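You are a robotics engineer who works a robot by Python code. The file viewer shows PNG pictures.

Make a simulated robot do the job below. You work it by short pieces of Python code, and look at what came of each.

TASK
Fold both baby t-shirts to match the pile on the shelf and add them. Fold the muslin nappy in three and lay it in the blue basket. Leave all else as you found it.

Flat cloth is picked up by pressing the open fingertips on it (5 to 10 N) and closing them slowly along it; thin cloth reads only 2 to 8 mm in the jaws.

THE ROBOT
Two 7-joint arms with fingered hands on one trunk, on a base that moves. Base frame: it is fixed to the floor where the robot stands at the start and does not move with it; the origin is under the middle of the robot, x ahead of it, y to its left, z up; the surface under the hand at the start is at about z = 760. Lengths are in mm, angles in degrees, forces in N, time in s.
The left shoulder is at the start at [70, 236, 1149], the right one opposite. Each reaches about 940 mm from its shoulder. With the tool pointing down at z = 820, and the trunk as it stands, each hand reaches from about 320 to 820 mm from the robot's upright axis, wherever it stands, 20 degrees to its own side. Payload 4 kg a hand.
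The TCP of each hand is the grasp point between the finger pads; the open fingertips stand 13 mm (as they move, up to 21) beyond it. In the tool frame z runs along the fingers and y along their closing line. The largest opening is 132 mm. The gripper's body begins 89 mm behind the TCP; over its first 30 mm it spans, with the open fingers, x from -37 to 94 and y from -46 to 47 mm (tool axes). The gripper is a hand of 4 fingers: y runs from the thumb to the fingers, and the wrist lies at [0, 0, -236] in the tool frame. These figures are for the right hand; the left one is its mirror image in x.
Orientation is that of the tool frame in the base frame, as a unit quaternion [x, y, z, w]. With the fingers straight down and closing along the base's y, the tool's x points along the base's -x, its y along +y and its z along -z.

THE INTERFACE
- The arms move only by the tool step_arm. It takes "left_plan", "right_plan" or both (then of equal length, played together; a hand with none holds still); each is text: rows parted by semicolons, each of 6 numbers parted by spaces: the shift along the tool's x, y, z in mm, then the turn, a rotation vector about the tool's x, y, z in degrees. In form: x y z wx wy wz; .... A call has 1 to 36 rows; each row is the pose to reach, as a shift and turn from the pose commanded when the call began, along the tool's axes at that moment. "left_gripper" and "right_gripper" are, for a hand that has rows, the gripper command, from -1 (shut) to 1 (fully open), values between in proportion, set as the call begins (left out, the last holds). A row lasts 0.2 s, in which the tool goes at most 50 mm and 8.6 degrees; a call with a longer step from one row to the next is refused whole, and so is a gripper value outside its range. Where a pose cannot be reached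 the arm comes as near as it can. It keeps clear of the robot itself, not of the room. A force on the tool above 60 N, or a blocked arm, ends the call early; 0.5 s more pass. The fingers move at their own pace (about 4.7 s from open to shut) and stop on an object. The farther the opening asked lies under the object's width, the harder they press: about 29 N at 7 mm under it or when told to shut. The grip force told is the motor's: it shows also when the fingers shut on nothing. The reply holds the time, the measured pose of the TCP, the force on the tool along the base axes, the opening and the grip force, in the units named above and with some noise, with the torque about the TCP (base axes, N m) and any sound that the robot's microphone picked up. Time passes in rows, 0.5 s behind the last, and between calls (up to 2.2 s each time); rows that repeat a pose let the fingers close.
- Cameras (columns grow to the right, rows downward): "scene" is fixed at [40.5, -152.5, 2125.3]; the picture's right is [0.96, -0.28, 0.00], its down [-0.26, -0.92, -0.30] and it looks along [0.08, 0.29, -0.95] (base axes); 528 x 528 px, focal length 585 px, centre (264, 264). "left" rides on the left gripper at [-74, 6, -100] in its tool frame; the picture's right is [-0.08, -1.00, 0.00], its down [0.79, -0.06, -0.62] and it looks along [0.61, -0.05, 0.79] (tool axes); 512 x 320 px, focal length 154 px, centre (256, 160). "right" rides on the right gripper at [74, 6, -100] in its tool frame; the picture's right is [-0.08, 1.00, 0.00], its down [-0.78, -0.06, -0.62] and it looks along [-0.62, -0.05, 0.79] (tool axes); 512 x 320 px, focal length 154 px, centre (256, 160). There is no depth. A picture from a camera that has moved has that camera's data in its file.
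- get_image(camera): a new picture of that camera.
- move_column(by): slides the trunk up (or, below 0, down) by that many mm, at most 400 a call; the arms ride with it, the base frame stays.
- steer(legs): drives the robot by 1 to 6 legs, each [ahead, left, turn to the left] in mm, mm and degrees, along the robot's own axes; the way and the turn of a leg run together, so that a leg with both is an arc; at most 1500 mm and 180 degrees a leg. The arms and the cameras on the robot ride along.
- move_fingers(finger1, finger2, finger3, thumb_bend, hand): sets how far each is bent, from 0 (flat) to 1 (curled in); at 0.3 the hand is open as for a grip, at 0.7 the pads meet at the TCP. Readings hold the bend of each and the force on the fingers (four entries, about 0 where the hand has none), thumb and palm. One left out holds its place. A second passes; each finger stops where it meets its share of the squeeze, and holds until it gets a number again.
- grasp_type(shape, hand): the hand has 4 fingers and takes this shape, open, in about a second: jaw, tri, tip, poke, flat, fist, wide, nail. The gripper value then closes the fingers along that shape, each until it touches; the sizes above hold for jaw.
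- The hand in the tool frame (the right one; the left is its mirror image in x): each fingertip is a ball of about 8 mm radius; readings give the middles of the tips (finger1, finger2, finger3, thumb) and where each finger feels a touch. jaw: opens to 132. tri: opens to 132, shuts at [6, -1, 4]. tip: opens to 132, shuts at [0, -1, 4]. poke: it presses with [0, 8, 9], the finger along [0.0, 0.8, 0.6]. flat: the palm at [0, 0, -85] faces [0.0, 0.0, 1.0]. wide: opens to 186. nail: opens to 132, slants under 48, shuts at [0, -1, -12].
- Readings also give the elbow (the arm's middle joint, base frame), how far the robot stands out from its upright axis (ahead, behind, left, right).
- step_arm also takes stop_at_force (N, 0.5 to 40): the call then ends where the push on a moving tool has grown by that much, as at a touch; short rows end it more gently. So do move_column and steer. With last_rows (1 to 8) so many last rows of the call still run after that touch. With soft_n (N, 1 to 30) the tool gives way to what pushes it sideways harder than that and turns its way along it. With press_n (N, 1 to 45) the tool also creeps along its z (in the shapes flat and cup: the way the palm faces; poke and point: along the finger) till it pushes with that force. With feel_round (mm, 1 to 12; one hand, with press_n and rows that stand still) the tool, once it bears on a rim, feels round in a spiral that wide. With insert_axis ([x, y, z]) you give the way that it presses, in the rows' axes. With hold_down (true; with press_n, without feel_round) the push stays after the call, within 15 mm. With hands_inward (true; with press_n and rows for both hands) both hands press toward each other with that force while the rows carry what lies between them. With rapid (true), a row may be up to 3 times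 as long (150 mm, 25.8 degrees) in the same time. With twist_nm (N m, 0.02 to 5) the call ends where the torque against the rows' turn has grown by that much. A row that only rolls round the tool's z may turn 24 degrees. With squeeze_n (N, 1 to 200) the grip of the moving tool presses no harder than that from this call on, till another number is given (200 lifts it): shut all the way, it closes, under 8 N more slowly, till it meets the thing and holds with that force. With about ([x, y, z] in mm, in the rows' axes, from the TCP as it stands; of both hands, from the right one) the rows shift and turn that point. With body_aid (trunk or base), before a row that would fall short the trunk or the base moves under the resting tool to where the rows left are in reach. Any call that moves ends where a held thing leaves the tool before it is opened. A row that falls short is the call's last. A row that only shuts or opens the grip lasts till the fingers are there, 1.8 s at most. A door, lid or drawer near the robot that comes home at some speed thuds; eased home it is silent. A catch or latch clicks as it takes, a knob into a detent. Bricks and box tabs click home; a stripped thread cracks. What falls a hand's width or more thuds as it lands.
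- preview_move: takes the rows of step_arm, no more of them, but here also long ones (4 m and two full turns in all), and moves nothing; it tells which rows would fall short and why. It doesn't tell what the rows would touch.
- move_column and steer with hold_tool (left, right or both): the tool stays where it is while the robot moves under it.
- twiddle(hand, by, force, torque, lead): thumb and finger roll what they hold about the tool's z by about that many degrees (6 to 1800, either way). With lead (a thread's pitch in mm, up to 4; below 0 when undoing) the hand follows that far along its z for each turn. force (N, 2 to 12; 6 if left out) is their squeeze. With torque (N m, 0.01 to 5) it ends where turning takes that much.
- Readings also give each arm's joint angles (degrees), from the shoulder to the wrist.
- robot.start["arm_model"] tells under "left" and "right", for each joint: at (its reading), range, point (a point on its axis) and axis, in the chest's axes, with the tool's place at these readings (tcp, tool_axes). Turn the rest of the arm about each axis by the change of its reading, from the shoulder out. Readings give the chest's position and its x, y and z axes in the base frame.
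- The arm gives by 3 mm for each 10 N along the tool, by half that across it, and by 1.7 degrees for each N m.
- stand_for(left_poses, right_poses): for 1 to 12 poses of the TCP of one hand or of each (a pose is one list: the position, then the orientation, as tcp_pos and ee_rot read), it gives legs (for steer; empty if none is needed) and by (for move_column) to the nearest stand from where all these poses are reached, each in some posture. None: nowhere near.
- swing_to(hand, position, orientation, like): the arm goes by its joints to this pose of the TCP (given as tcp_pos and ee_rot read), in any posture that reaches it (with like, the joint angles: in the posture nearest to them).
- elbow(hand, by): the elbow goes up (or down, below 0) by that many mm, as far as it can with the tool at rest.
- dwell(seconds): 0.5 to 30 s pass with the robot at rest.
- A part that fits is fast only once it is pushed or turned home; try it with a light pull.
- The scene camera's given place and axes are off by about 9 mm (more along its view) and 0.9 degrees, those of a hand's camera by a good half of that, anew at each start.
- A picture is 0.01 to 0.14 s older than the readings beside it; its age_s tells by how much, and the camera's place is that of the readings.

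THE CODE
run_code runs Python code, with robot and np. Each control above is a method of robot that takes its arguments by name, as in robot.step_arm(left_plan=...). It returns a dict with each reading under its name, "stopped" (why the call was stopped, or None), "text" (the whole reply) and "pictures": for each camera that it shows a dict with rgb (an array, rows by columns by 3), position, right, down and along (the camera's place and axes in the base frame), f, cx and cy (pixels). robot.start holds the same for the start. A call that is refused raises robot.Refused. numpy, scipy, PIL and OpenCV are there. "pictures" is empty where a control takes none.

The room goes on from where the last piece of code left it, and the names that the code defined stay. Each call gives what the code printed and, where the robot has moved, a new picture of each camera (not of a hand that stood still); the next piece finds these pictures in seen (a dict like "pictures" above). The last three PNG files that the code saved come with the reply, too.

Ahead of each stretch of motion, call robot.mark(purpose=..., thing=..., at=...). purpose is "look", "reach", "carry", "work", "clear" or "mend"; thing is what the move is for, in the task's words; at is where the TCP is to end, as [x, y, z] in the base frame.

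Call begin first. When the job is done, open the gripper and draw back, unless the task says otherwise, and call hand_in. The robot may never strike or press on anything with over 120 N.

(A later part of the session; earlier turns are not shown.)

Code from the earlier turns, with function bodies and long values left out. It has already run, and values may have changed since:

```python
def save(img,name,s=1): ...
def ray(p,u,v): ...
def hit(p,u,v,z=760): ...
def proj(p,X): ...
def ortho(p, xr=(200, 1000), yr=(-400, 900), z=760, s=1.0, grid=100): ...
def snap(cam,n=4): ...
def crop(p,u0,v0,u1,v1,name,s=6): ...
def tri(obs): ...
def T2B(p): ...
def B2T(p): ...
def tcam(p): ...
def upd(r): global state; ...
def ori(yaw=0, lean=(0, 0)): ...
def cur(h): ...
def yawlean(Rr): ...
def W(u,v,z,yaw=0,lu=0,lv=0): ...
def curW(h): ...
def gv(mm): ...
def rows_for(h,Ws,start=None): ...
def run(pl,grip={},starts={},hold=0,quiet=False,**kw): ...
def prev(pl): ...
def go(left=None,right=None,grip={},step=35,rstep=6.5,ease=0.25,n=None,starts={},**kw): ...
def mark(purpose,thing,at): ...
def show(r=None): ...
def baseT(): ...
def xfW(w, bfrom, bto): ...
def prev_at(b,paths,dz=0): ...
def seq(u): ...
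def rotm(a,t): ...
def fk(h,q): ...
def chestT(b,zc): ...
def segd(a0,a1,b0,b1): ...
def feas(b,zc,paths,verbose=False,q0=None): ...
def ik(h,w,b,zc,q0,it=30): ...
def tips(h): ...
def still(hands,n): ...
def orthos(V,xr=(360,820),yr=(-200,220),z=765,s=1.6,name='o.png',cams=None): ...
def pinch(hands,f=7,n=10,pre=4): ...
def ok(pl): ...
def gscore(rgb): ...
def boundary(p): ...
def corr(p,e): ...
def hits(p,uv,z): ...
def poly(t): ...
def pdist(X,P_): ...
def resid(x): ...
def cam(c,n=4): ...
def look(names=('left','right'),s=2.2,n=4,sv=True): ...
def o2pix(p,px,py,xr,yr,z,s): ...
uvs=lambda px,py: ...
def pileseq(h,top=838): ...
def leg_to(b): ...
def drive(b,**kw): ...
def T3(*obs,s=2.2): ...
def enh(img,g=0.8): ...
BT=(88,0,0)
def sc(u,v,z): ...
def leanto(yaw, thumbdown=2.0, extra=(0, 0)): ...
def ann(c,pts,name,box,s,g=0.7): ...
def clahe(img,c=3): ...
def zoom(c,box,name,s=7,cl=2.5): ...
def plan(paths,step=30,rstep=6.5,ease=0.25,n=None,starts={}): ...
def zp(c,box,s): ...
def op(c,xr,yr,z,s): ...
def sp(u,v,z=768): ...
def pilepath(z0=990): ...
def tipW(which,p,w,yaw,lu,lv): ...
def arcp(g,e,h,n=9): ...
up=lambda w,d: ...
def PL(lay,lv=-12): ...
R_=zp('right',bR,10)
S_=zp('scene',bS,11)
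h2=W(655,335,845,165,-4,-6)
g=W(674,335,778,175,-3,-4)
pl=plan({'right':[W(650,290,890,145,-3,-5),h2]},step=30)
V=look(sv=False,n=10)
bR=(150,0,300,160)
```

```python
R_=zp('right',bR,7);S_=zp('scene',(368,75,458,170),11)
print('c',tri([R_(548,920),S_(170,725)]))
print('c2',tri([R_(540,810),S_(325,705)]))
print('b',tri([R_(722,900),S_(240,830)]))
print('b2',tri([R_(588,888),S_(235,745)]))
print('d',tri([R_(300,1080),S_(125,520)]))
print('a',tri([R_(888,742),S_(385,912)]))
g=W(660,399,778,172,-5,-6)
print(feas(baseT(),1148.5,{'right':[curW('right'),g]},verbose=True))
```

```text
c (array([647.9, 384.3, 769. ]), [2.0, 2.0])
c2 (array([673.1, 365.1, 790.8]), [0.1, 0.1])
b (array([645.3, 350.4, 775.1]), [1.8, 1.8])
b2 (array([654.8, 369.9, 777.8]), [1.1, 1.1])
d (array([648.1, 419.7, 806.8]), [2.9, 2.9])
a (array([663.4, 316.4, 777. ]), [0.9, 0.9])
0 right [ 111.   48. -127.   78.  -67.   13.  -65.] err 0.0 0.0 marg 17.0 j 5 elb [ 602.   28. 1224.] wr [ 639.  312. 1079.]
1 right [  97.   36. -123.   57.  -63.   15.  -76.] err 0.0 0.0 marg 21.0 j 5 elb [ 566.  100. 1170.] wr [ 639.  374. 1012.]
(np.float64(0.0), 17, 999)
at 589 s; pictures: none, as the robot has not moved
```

```python
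g=W(659,399,780,172,-5,-6)
mark('reach','muslin nappy',g[:3])
pl=plan({'right':[W(652,380,835,169,-5,-6),W(656,397,810,172,-5,-6),g]},step=20)
if ok(pl): r=run(pl,grip={'right':27})
V=look(['right'],n=6)
```

```text
t 590.9 stopped None base [70.9, -90.5, 82.6]
  left [121.  344.2 985.2 179.8  -6.   -8.5] F [-0.3 -0.3 -0.3] w 34.2 gf 0.0 elb [-195.  319. 1357.] j [ 132.   28. -110.  126.  -68.   20.   27.]
  right [659.9 399.1 781.  172.1  -5.4  -6. ] F [ 0.2 -0.1  0.4] w 26.4 gf 0.0 elb [ 573.   95. 1181.] j [ 100.   37. -125.   62.  -62.   14.  -74.]
["right joints allow a turn about the tool's z of: [260.0, -110.0]"]
at 591 s; pictures: scene, right, right.png
```

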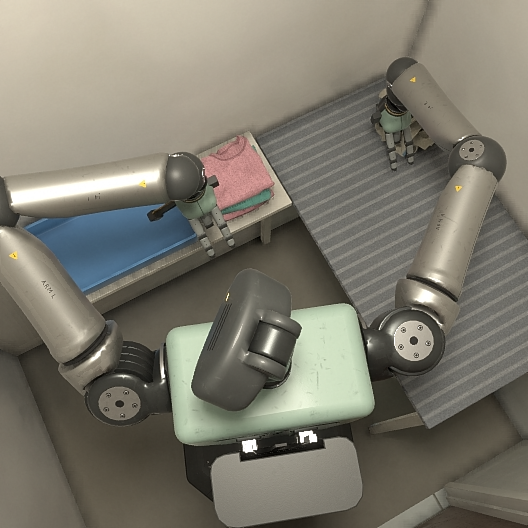

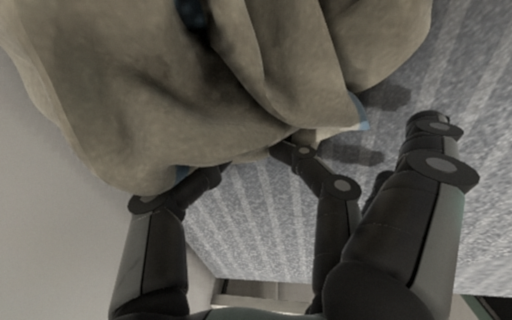

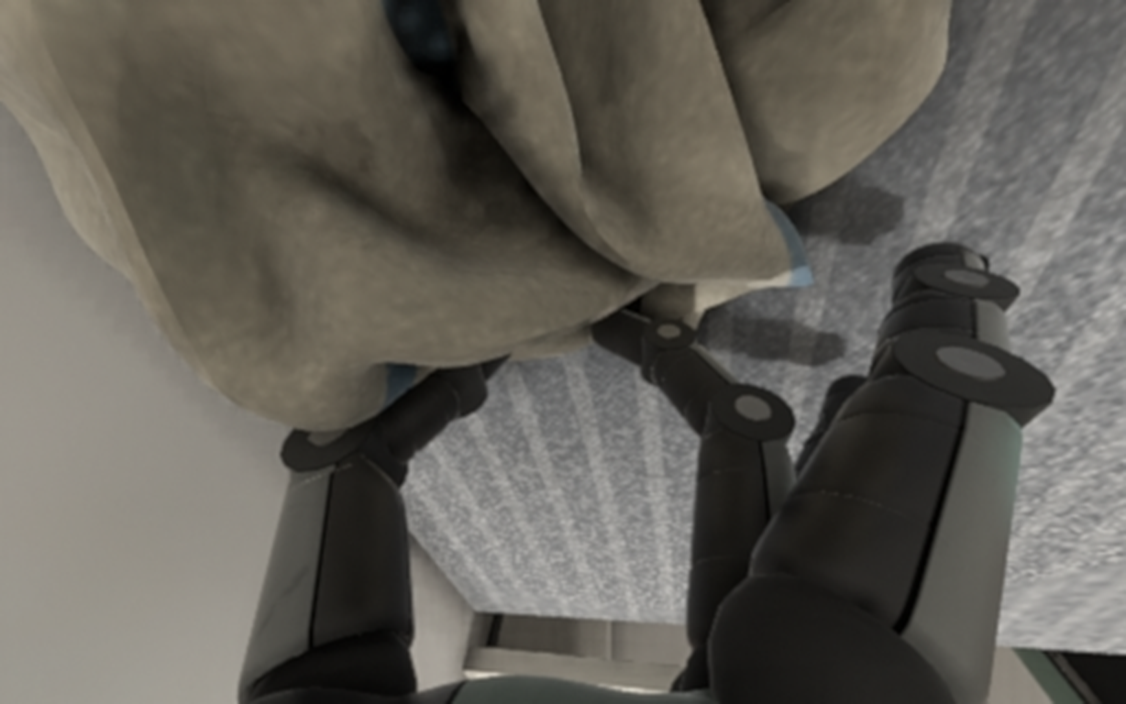

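```python
mark('work','muslin nappy',g[:3])
r=pinch(['right'],f=7,n=8,pre=4)
mark('carry','muslin nappy',(600,200,1100))
pR=[W(655,395,820,170,-6,-6),W(630,340,930,160,-8,-8),W(590,230,1080,145,-8,-8)]
print(feas(baseT(),1148.5,{'right':pR}))
pl=plan({'right':pR},step=28)
if ok(pl): r=run(pl)
V=look(['right','left','scene'],n=4)
```

```text
touch [('right', array([659.8, 399.7, 775.6]), 5.4)]
t 595.8 stopped None base [70.9, -90.5, 82.5]
  left [120.1 344.1 985.1 179.8  -6.   -8.5] F [ 0.1 -0.3 -0.6] w 34.2 gf 0.1 elb [-194.  319. 1357.] j [ 132.   28. -110.  126.  -68.   20.   27.]
  right [659.6 400.7 775.6 171.9  -5.4  -6. ] F [ 0.4 -0.7  7.7] w 1.1 gf 29.1 elb [ 571.   99. 1176.] j [  99.   37. -125.   60.  -61.   14.  -74.]
["right joints allow a turn about the tool's z of: [260.0, -110.0]"]
(np.float64(0.1), 2, 999)
t 599.9 stopped None base [70.9, -90.5, 82.5]
  left [120.8 344.  985.2 179.8  -5.9  -8.5] F [-0.5 -0.2  0. ] w 34.2 gf 0.1 elb [-194.  319. 1357.] j [ 132.   28. -110.  126.  -68.   20.   27.]
  right [ 591.3  228.3 1075.3  145.2   -8.    -8.1] F [ 0.4  0.  -0.2] w 0.8 gf 29.2 elb [ 578. -104. 1354.] j [ 159.   52. -141.  108.  -84.   26.  -34.]
["right joints allow a turn about the tool's z of: [200.0, -140.0]"]
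at 601 s; pictures: scene, right, right.png, left.png, scene.png
```

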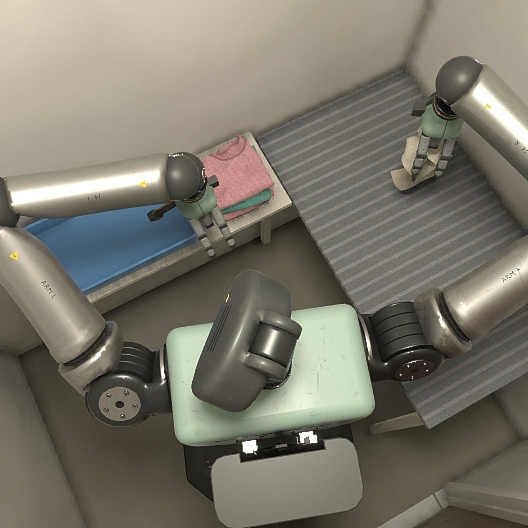

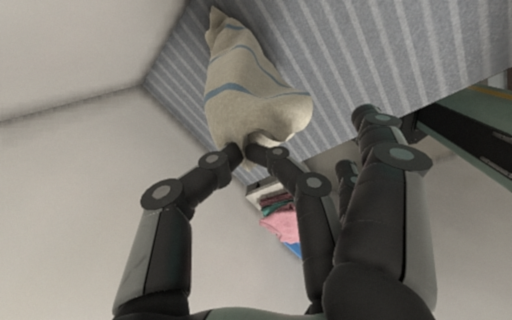

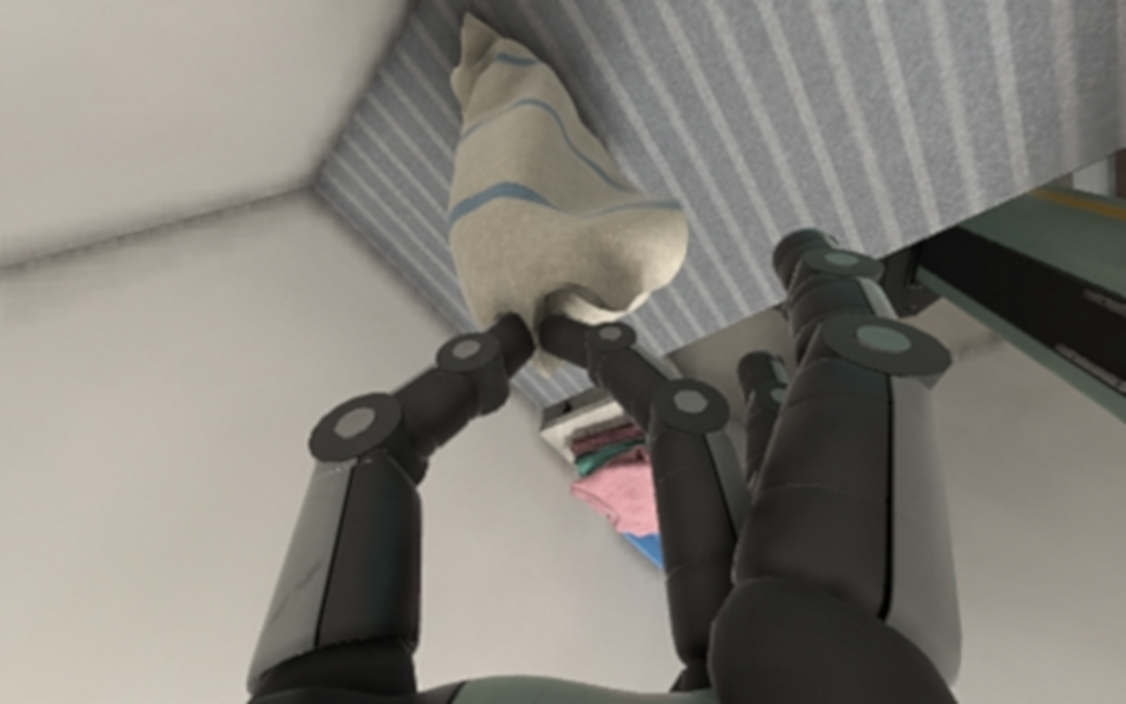

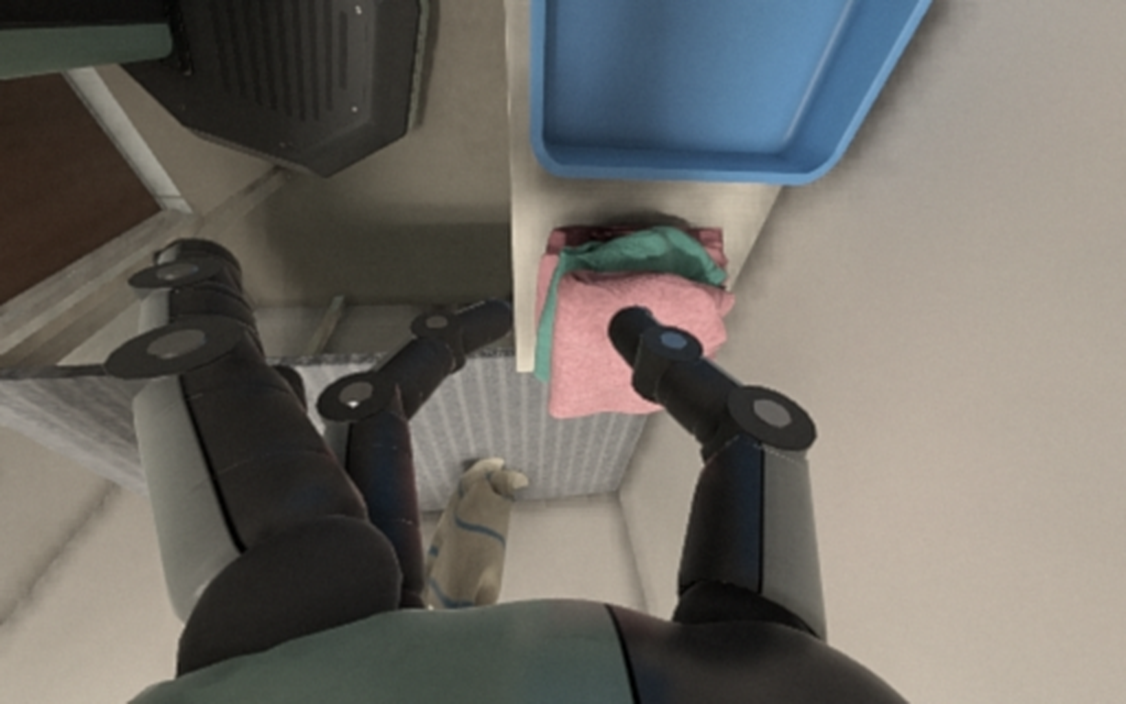

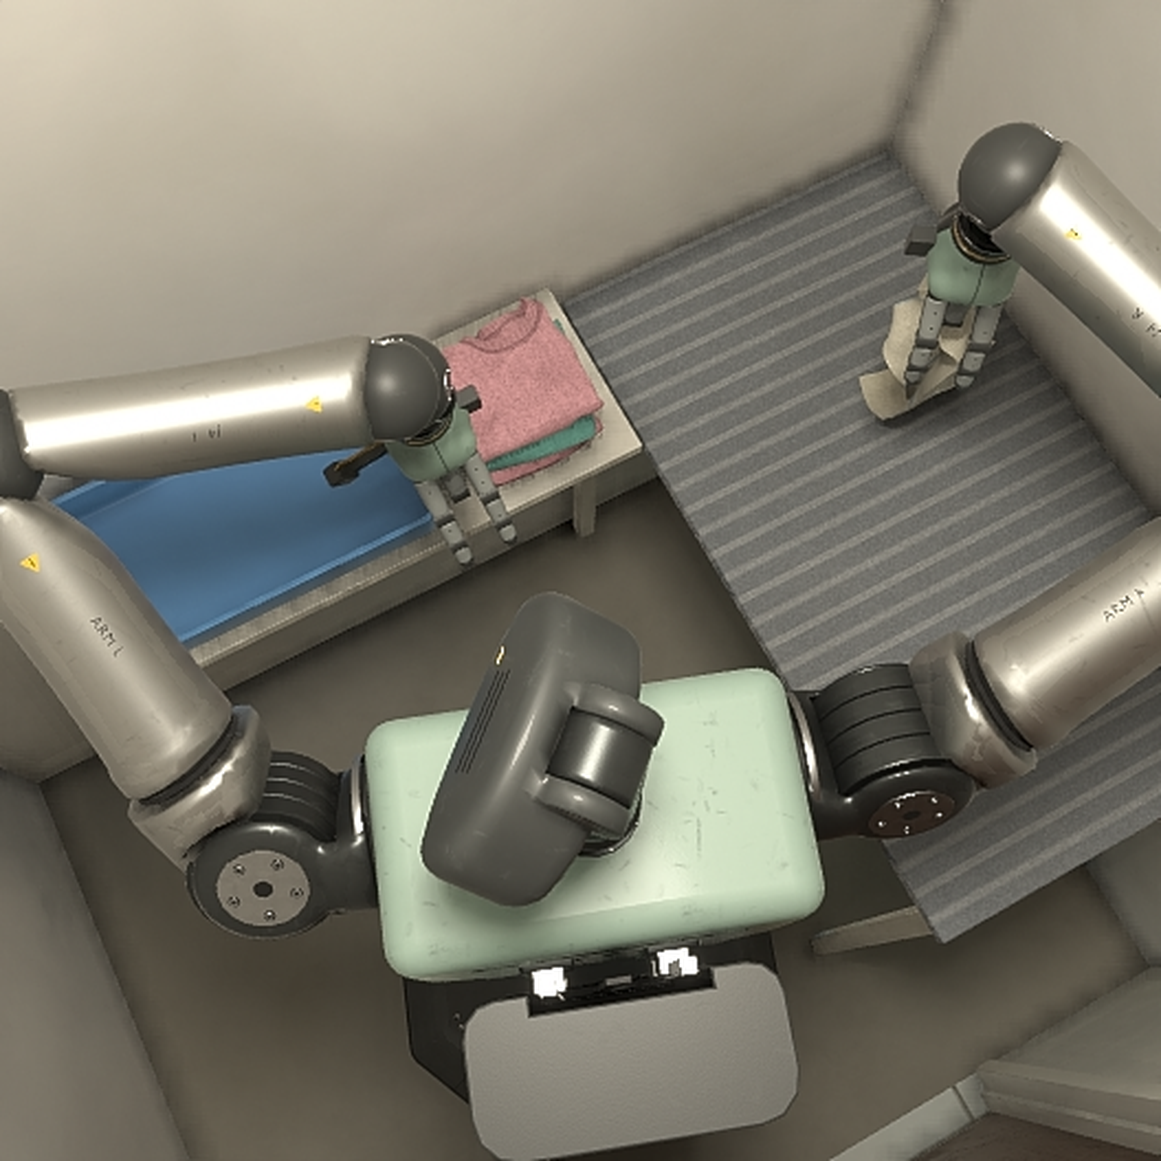

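```python
mark('carry','muslin nappy',(670,-160,1075))
r=drive((66,-70,45),hold_tool='right')
if not r['stopped']: r=drive(BT)
V=look(['right','left','scene'],n=4)
```

```text
t 604.7 stopped None base [80.4, -50.8, 57.5]
  left [319.2 305.6 984.9 154.8  -9.   -5.1] F [-0.3 -0.3 -0.2] w 34.2 gf 0.0 elb [  24.  417. 1356.] j [ 132.   28. -110.  126.  -68.   20.   27.]
  right [ 590.3  229.3 1076.1  145.    -7.8   -8.1] F [ 0.7 -0.1 -0.5] w 0.8 gf 28.5 elb [ 521. -113. 1393.] j [ 141.   24. -126.   96.  -69.   34.  -33.]
base [ 67.8 -66.6  45.3]
t 607.1 stopped None base [84.7, 13.8, 12.5]
  left [530.4  82.7 985.  109.5  -9.8   2.7] F [-0.7  0.1 -0.5] w 34.2 gf 0.1 elb [ 401.  371. 1357.] j [ 132.   28. -110.  126.  -68.   20.   27.]
  right [ 667.3 -163.6 1076.    99.7  -11.3   -0.2] F [ 0.3 -0.5 -0.4] w 0.8 gf 28.4 elb [ 375. -355. 1393.] j [ 141.   24. -126.   96.  -69.   34.  -33.]
base [85.7 -4.4  0.3]
at 608 s; pictures: scene, right, left, right.png, left.png, scene.png
```

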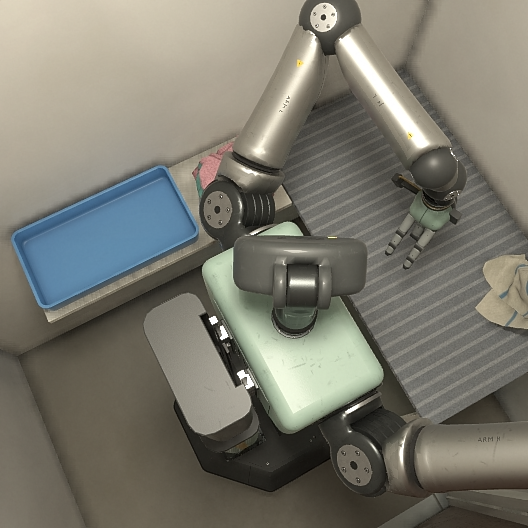

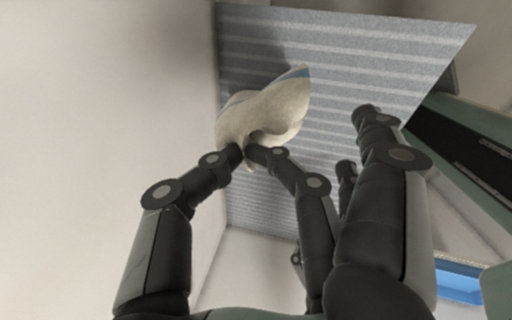

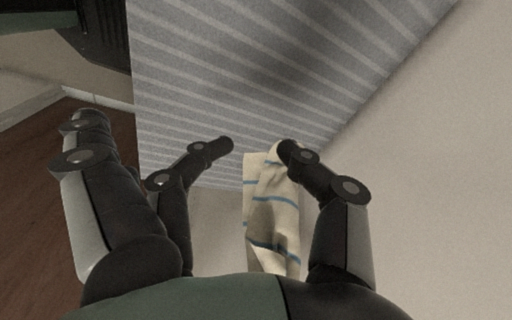

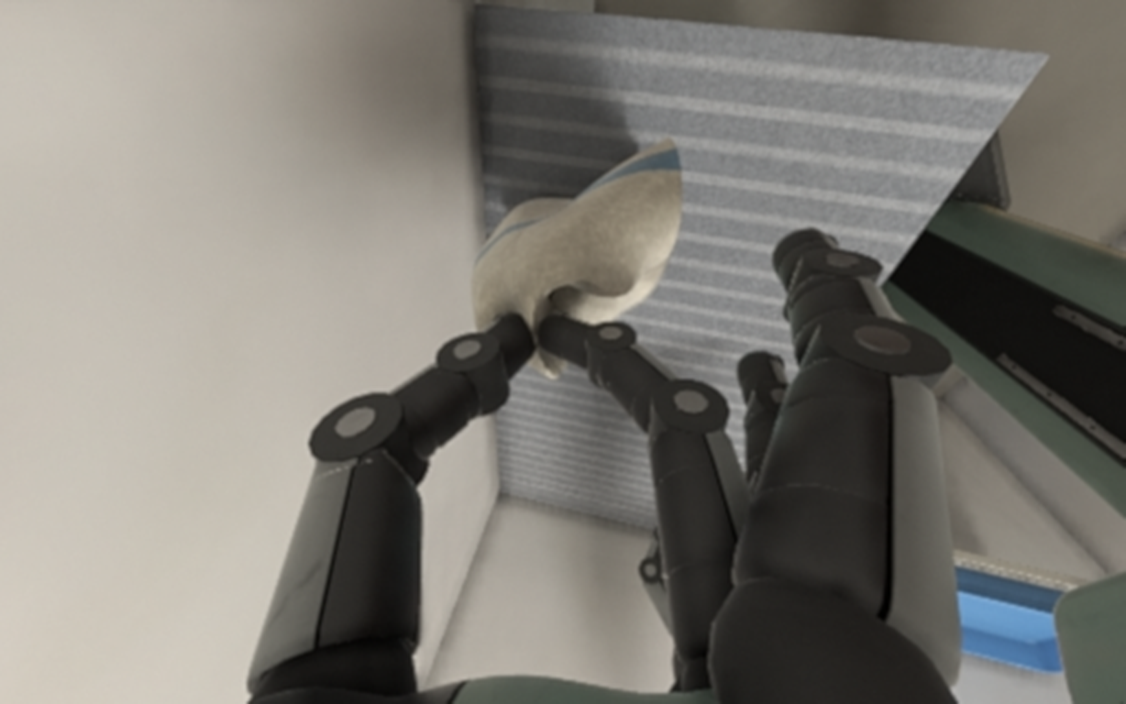

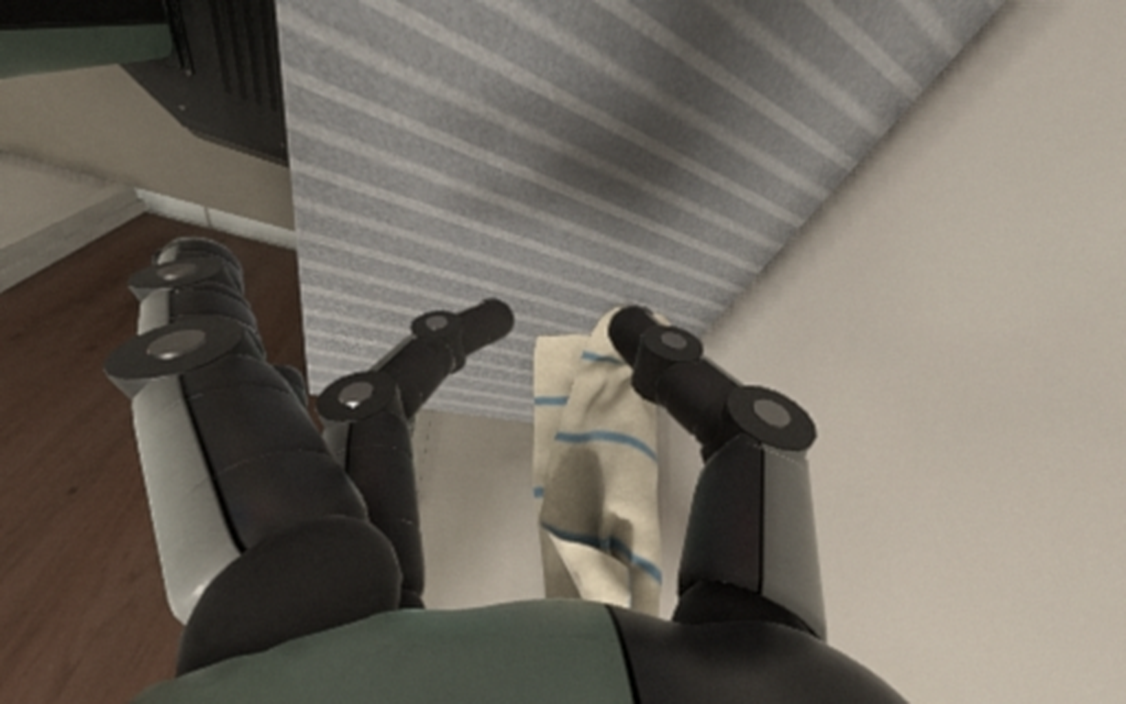

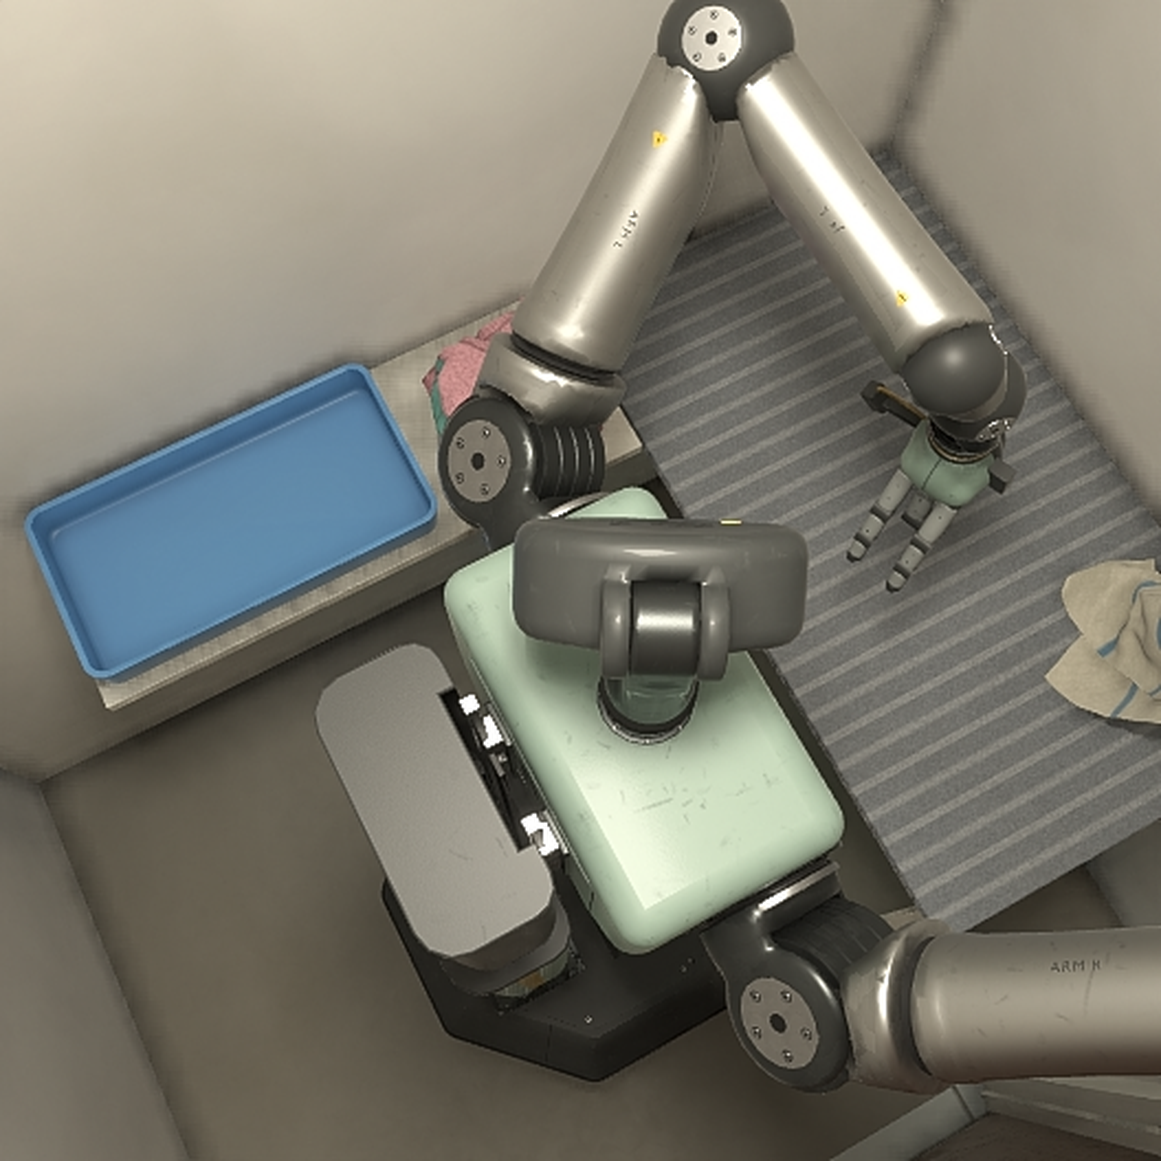

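```python
V=look(sv=False,n=10)
bL=(225,125,325,285); bS=(455,235,528,345); bR=(200,55,330,185)
zoom('left',bL,'b.png',7,2); zoom('scene',bS,'c.png',10,2); zoom('right',bR,'a.png',7,2)
```

```text
at 608 s; pictures: b.png, c.png, a.png
```

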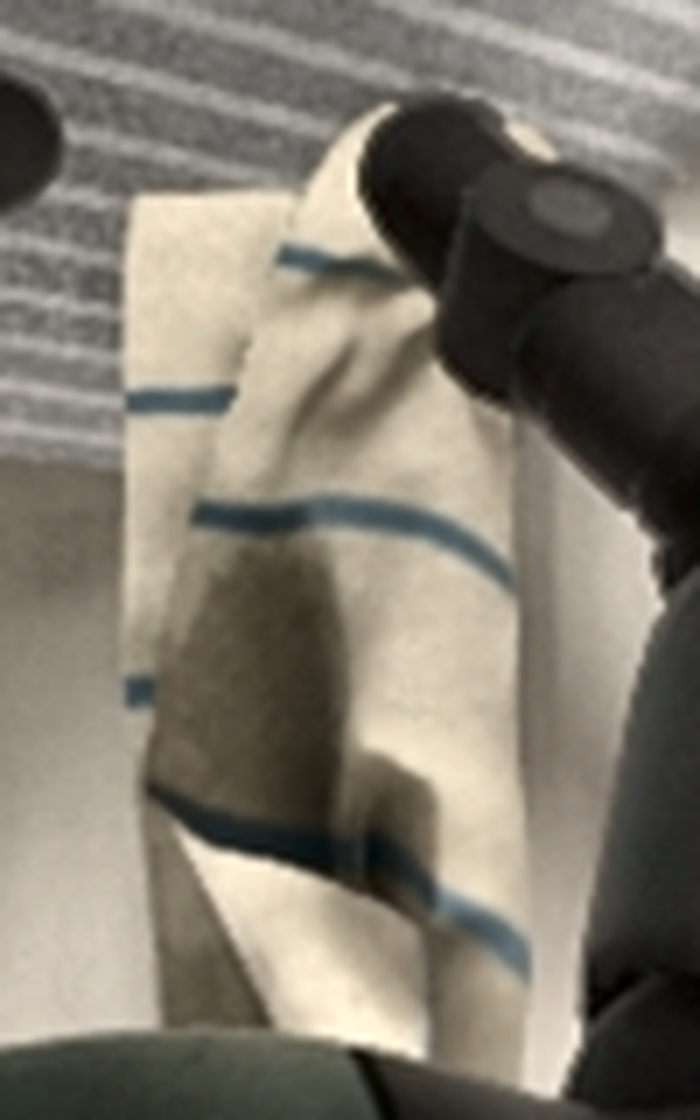

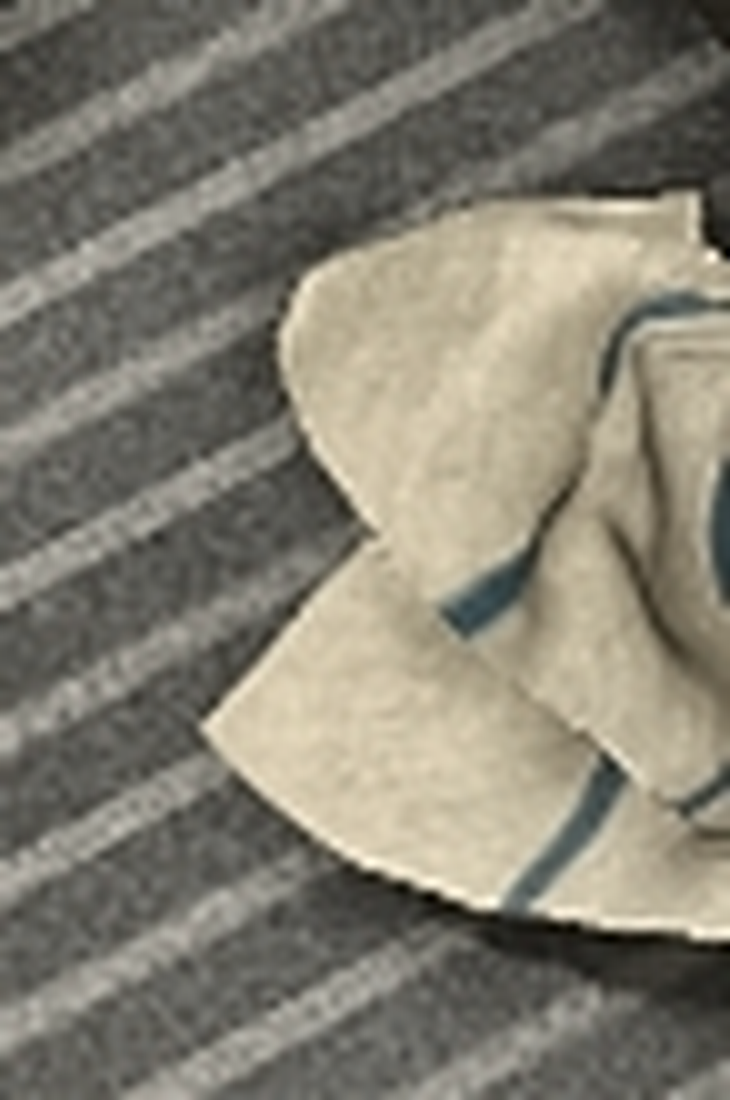

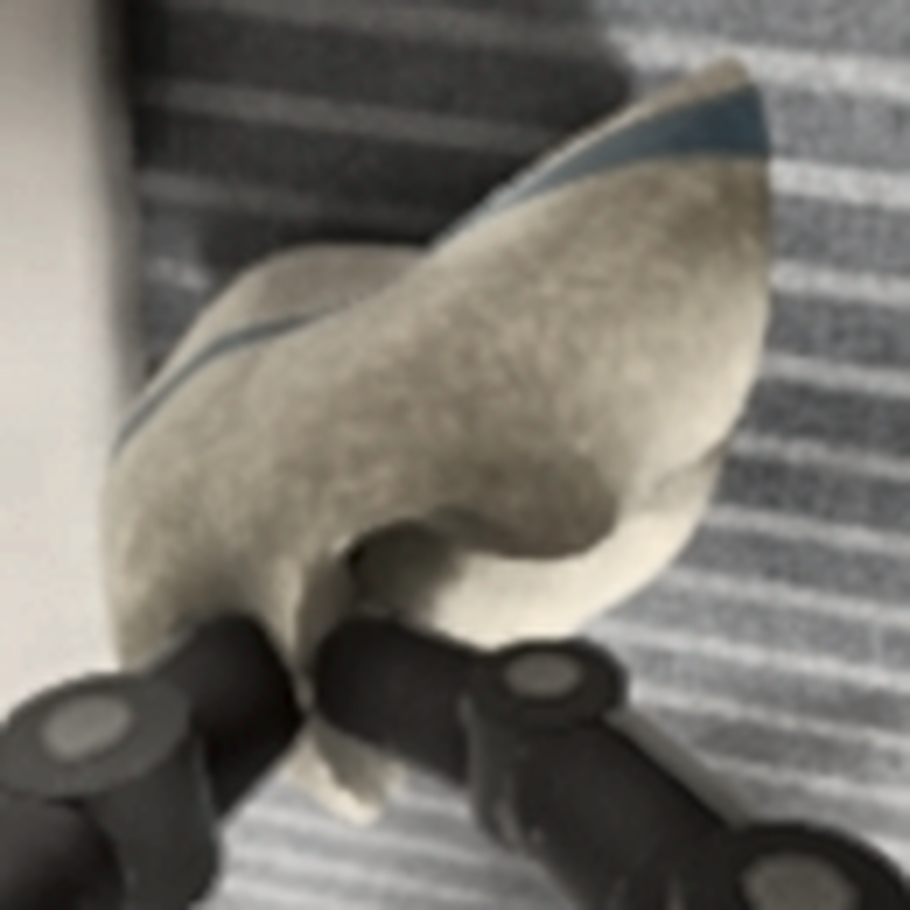

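```python
L_=zp('left',bL,7);S_=zp('scene',bS,10)
print('corner',tri([L_(133,197),S_(203,727)]))
print('s1',tri([L_(128,402),S_(515,908)]))
print('s1b',tri([L_(280,257),S_(452,625)]))
print('s2b',tri([L_(195,512),S_(683,808)]))
print('other',hit(V['scene'],*S_(697,192)[1:],768),hit(V['scene'],*S_(285,340)[1:],768),hit(V['scene'],*S_(380,537)[1:],768))
orthos(V,(520,820),(-260,60),768,3,'o1.png',['scene'])
```

```text
corner (array([606.4, -99.8, 768.6]), [0.5, 0.5])
s1 (array([ 627.5, -170.5,  809.9]), [0.9, 0.9])
s1b (array([ 671.2, -107.1,  775.4]), [1.5, 1.5])
s2b (array([ 650.3, -168.9,  858.7]), [0.7, 0.7])
other [790.1 -44.7 768. ] [678.9 -28.7 768. ] [670.5 -80.8 768. ]
at 608 s; pictures: o1.png
```

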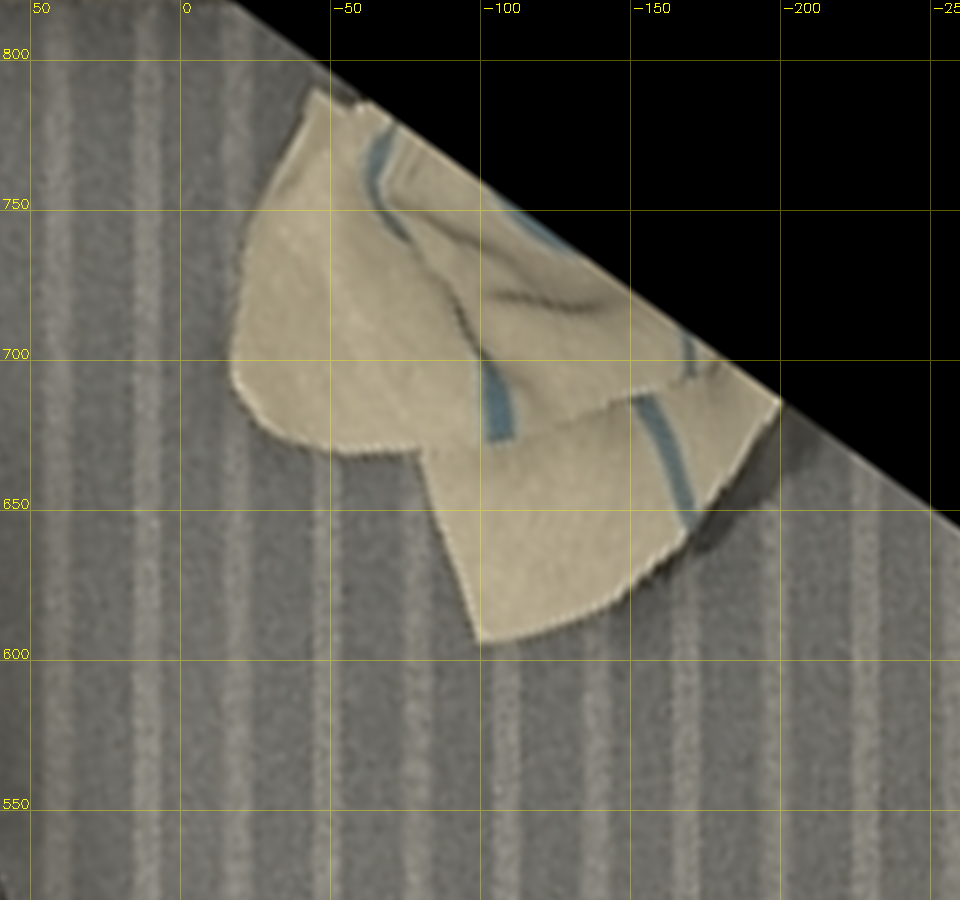

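```python
gL=W(636,-106,779,107,0,11)
pL=[W(560,30,940,108,-6,6),W(600,-50,870,107,-3,9),W(625,-92,830,107,-1,11)]
pR=[W(662,-225,1035,100,-10,-4),W(655,-272,985,100,-8,-8),W(650,-295,955,100,-6,-10)]
print(feas(baseT(),1148.5,{'left':pL+[gL],'right':pR+pR[-1:]},verbose=True))
mark('reach','muslin nappy',gL[:3])
pl=plan({'left':pL,'right':pR},step=26)
if ok(pl): r=run(pl,grip={'left':27})
V=look(['right','left'],n=4)
orthos(V,(520,820),(-300,60),768,3,'o1.png',['scene'])
```

```text
0 left [ 128.   19. -118.  114.  -56.   21.   24.] err 0.0 0.0 marg 28.0 j 5 elb [ 427.  317. 1347.] wr [ 535.   55. 1174.]
0 right [ 139.   35. -129.   99.  -67.   30.  -39.] err 0.0 0.0 marg 17.0 j 5 elb [ 369. -416. 1361.] wr [ 621. -241. 1267.]
   arm dist 298
1 left [ 114.    7. -117.   96.  -54.   18.   18.] err 0.0 0.0 marg 30.0 j 5 elb [ 476.  248. 1278.] wr [ 588.  -13. 1103.]
1 right [ 133.   45. -128.  100.  -67.   26.  -46.] err 0.0 0.0 marg 17.0 j 5 elb [ 363. -466. 1315.] wr [ 622. -305. 1217.]
   arm dist 270
2 left [ 105.    1. -115.   82.  -55.   19.   12.] err 0.0 0.0 marg 24.0 j 2 elb [ 491.  210. 1228.] wr [ 621.  -47. 1062.]
2 right [ 129.   49. -128.   99.  -67.   26.  -51.] err 0.0 0.0 marg 17.0 j 5 elb [ 360. -483. 1291.] wr [ 625. -336. 1187.]
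   arm dist 258
3 left [  97.   -3. -115.   73.  -57.   17.    6.] err 0.0 0.0 marg 20.0 j 2 elb [ 497.  188. 1179.] wr [ 636.  -61. 1011.]
3 right [ 129.   49. -128.   99.  -67.   26.  -51.] err 0.0 0.0 marg 17.0 j 5 elb [ 360. -483. 1291.] wr [ 625. -336. 1187.]
   arm dist 253
(np.float64(0.0), 17, 253)
t 611.5 stopped None base [84.6, 13.8, 12.5]
  left [625.2 -92.3 830.  107.1  -1.1  10.8] F [-0.9 -0.4 -0.4] w 26.4 gf 0.1 elb [ 493.  212. 1237.] j [ 107.    1. -117.   84.  -54.   19.   15.]
  right [ 650.4 -295.4  954.7   99.8   -6.1  -10.1] F [ 0.  -0.4 -0.2] w 0.8 gf 28.9 elb [ 357. -484. 1292.] j [ 130.   49. -128.  100.  -67.   26.  -50.]
["left joints allow a turn about the tool's z of: [210.0, -170.0]", "right joints allow a turn about the tool's z of: [220.0, -120.0]"]
at 611 s; pictures: scene, right, left, right.png, left.png, o1.png
```

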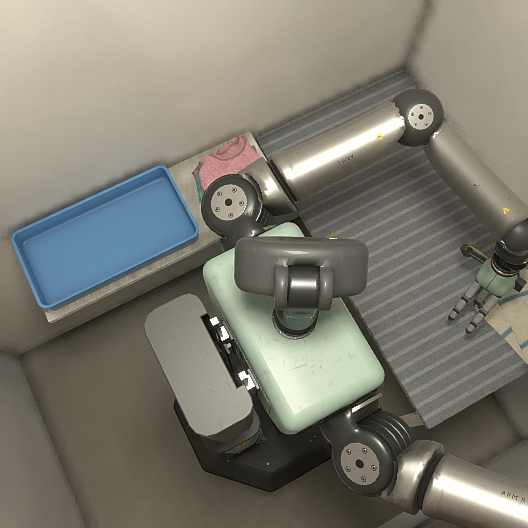

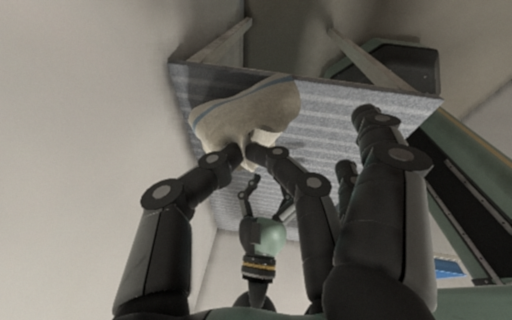

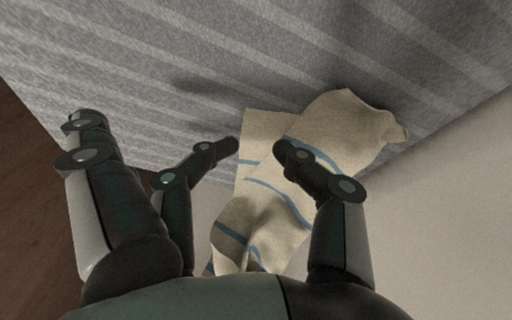

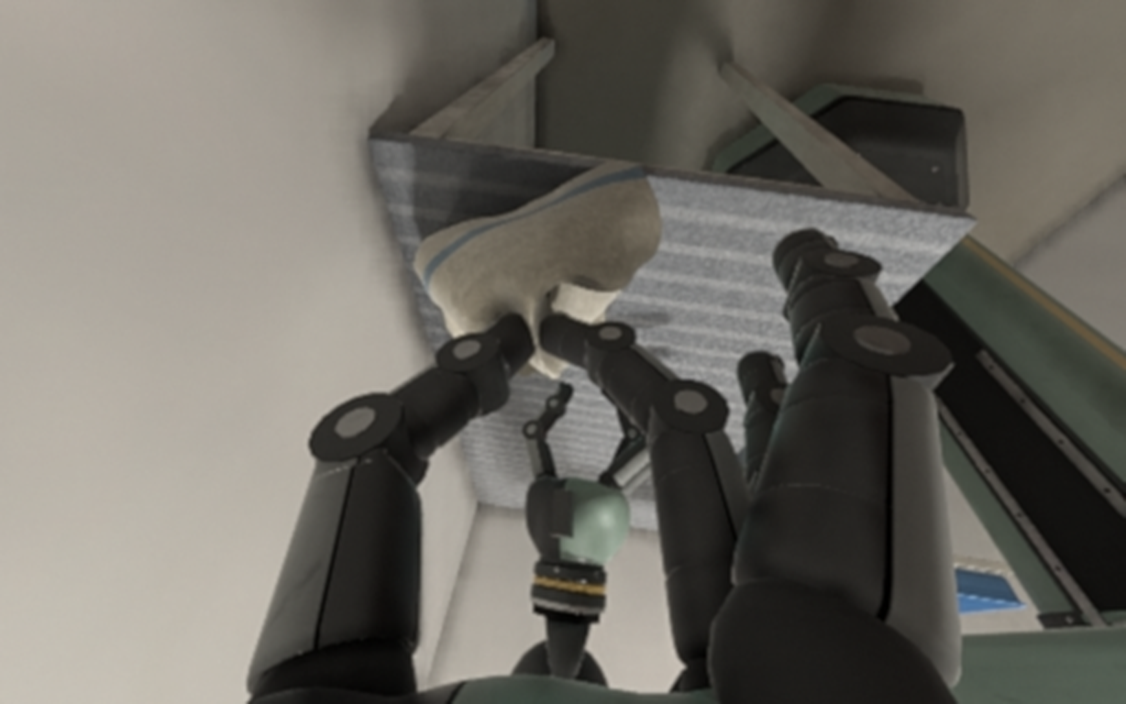

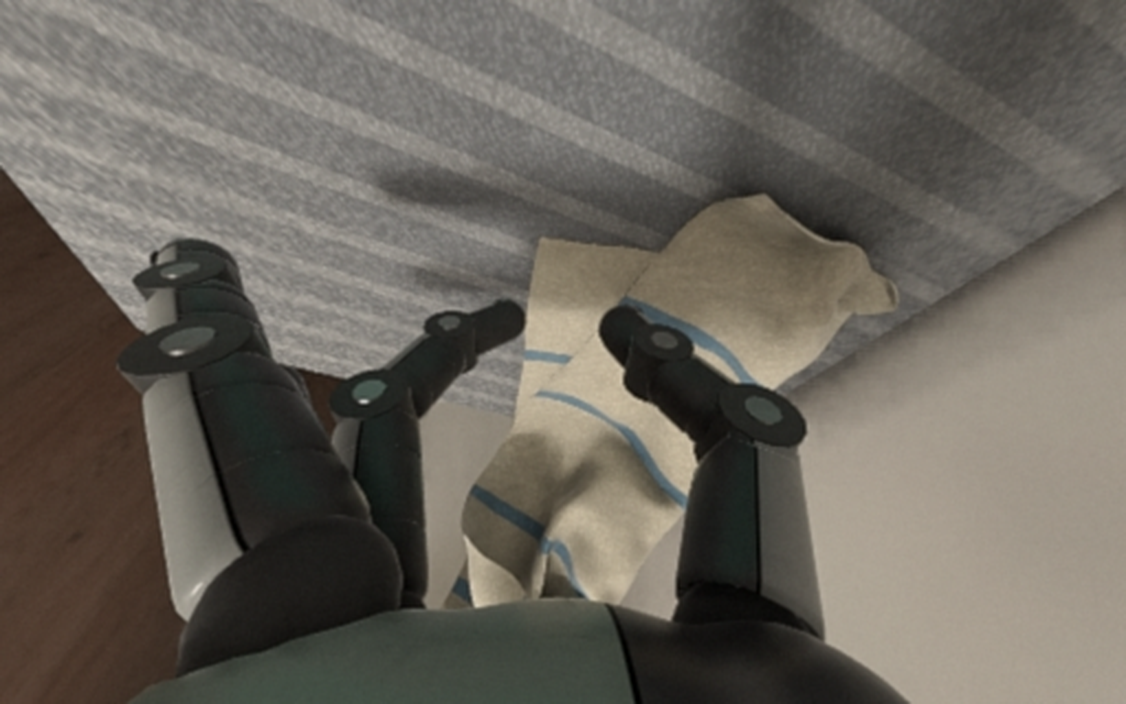

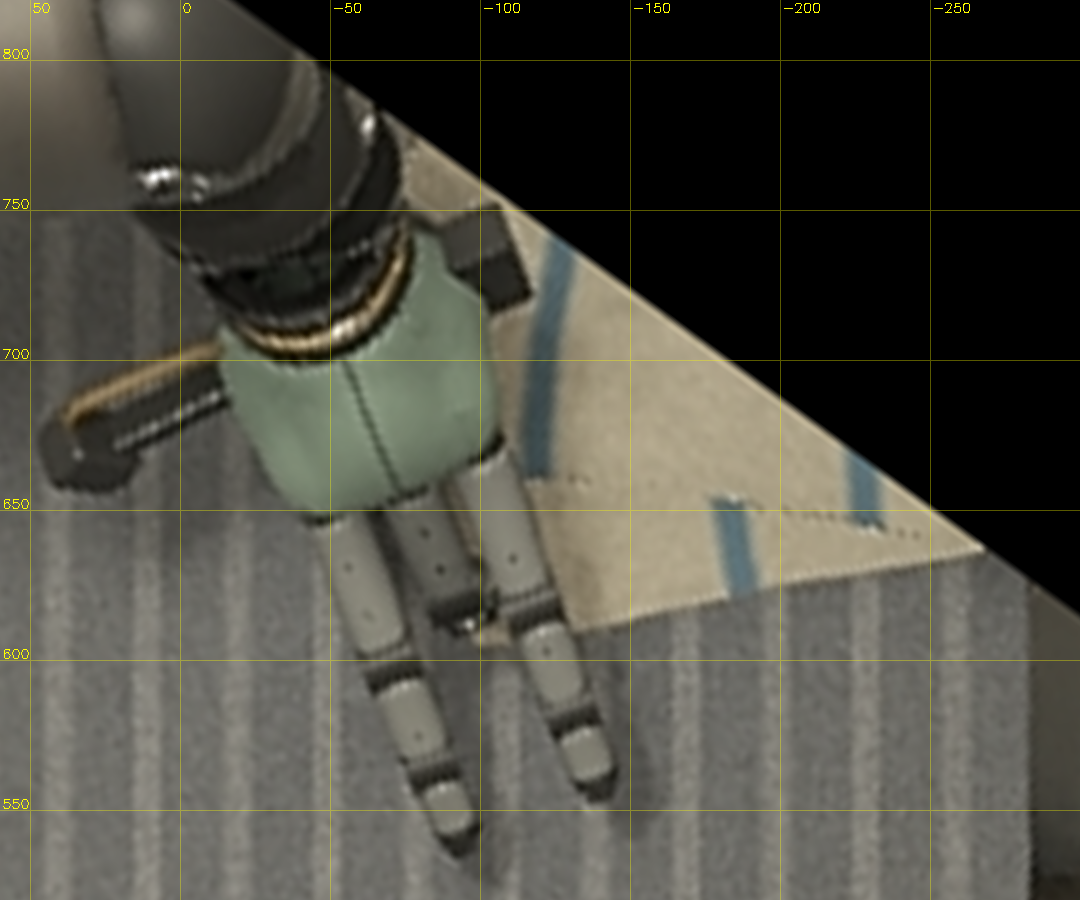

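```python
for x,y in [(540,238),(600,245),(657,252),(625,297),(526,355),(570,358),(700,212),(765,194)]: print(hit(V['left'],x/2.2,y/2.2,766))
orthos(V,(560,720),(-200,-20),766,5,'o3.png',['left'])
```

```text
[610.8 -98.5 766. ]
[639.  -90.6 766. ]
[666.3 -83.2 766. ]
[ 665.8 -114.5  766. ]
[ 629.2 -186.2  766. ]
[ 657.7 -176.5  766. ]
[672.5 -58.6 766. ]
[692.3 -41.9 766. ]
at 611 s; pictures: o3.png
```

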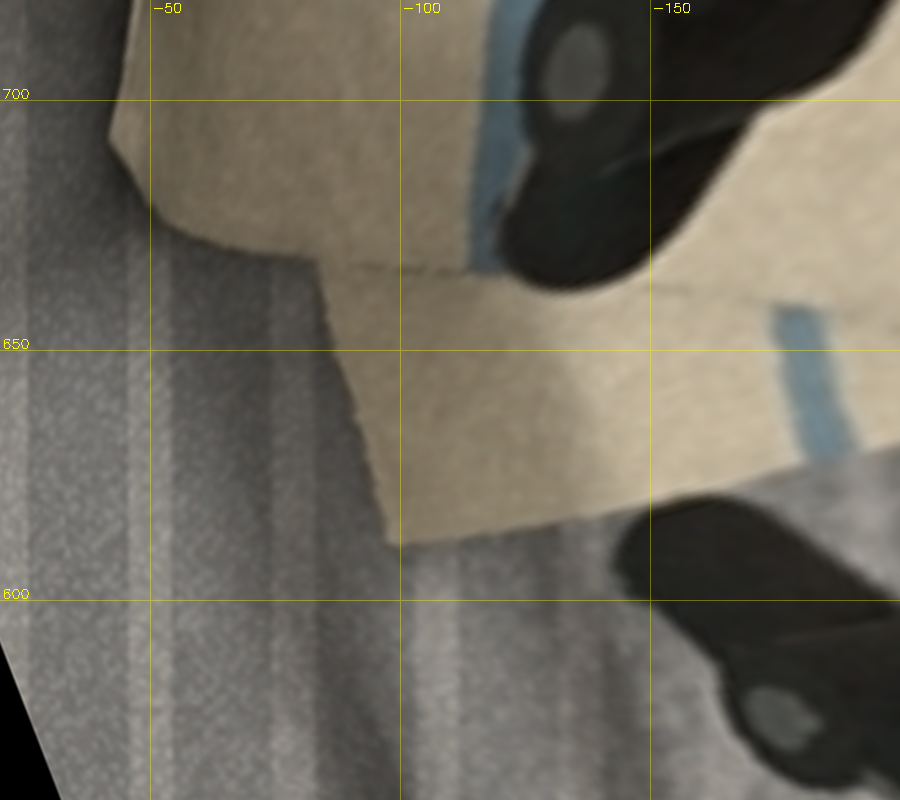

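```python
gL=W(636.5,-107,779,107,0,11)
pl=plan({'left':[W(634,-104,800,107,0,11),gL]},step=16)
r=run(pl,grip={'left':22})
V=look(['left'],n=4)
mark('work','muslin nappy',gL[:3])
r=pinch(['left'],f=7,n=8,pre=4)
V=look(sv=False,n=4); save(V['left']['rgb'],'l2.png',2.2)
```

```text
t 613.0 stopped None base [84.6, 13.8, 12.5]
  left [ 635.5 -107.4  778.7  106.9    0.2   11.2] F [-0.7 -0.6  0.2] w 22.4 gf 0.2 elb [ 498.  187. 1198.] j [ 101.   -3. -119.   76.  -51.   19.   11.]
  right [ 650.5 -295.7  954.8   99.8   -6.1  -10.1] F [ 0.1 -0.3 -0.2] w 0.8 gf 28.8 elb [ 357. -484. 1292.] j [ 130.   49. -128.  100.  -67.   26.  -50.]
["left joints allow a turn about the tool's z of: [200.0, -180.0]"]
touch [('left', array([ 636.9, -107.3,  777.2]), 7.5)]
t 616.9 stopped None base [84.6, 13.8, 12.5]
  left [ 637.5 -108.1  775.6  107.    -0.1   11.2] F [0.9 1.8 8.9] w 0.0 gf 29.1 elb [ 498.  185. 1195.] j [ 100.   -4. -120.   75.  -51.   19.   11.]
  right [ 650.1 -295.8  955.2   99.8   -6.1  -10.1] F [ 0.3 -0.4 -0.1] w 0.8 gf 29.0 elb [ 357. -484. 1292.] j [ 130.   50. -128.  100.  -67.   26.  -50.]
["left joints allow a turn about the tool's z of: [200.0, -180.0]"]
at 617 s; pictures: scene, left, left.png, l2.png
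```

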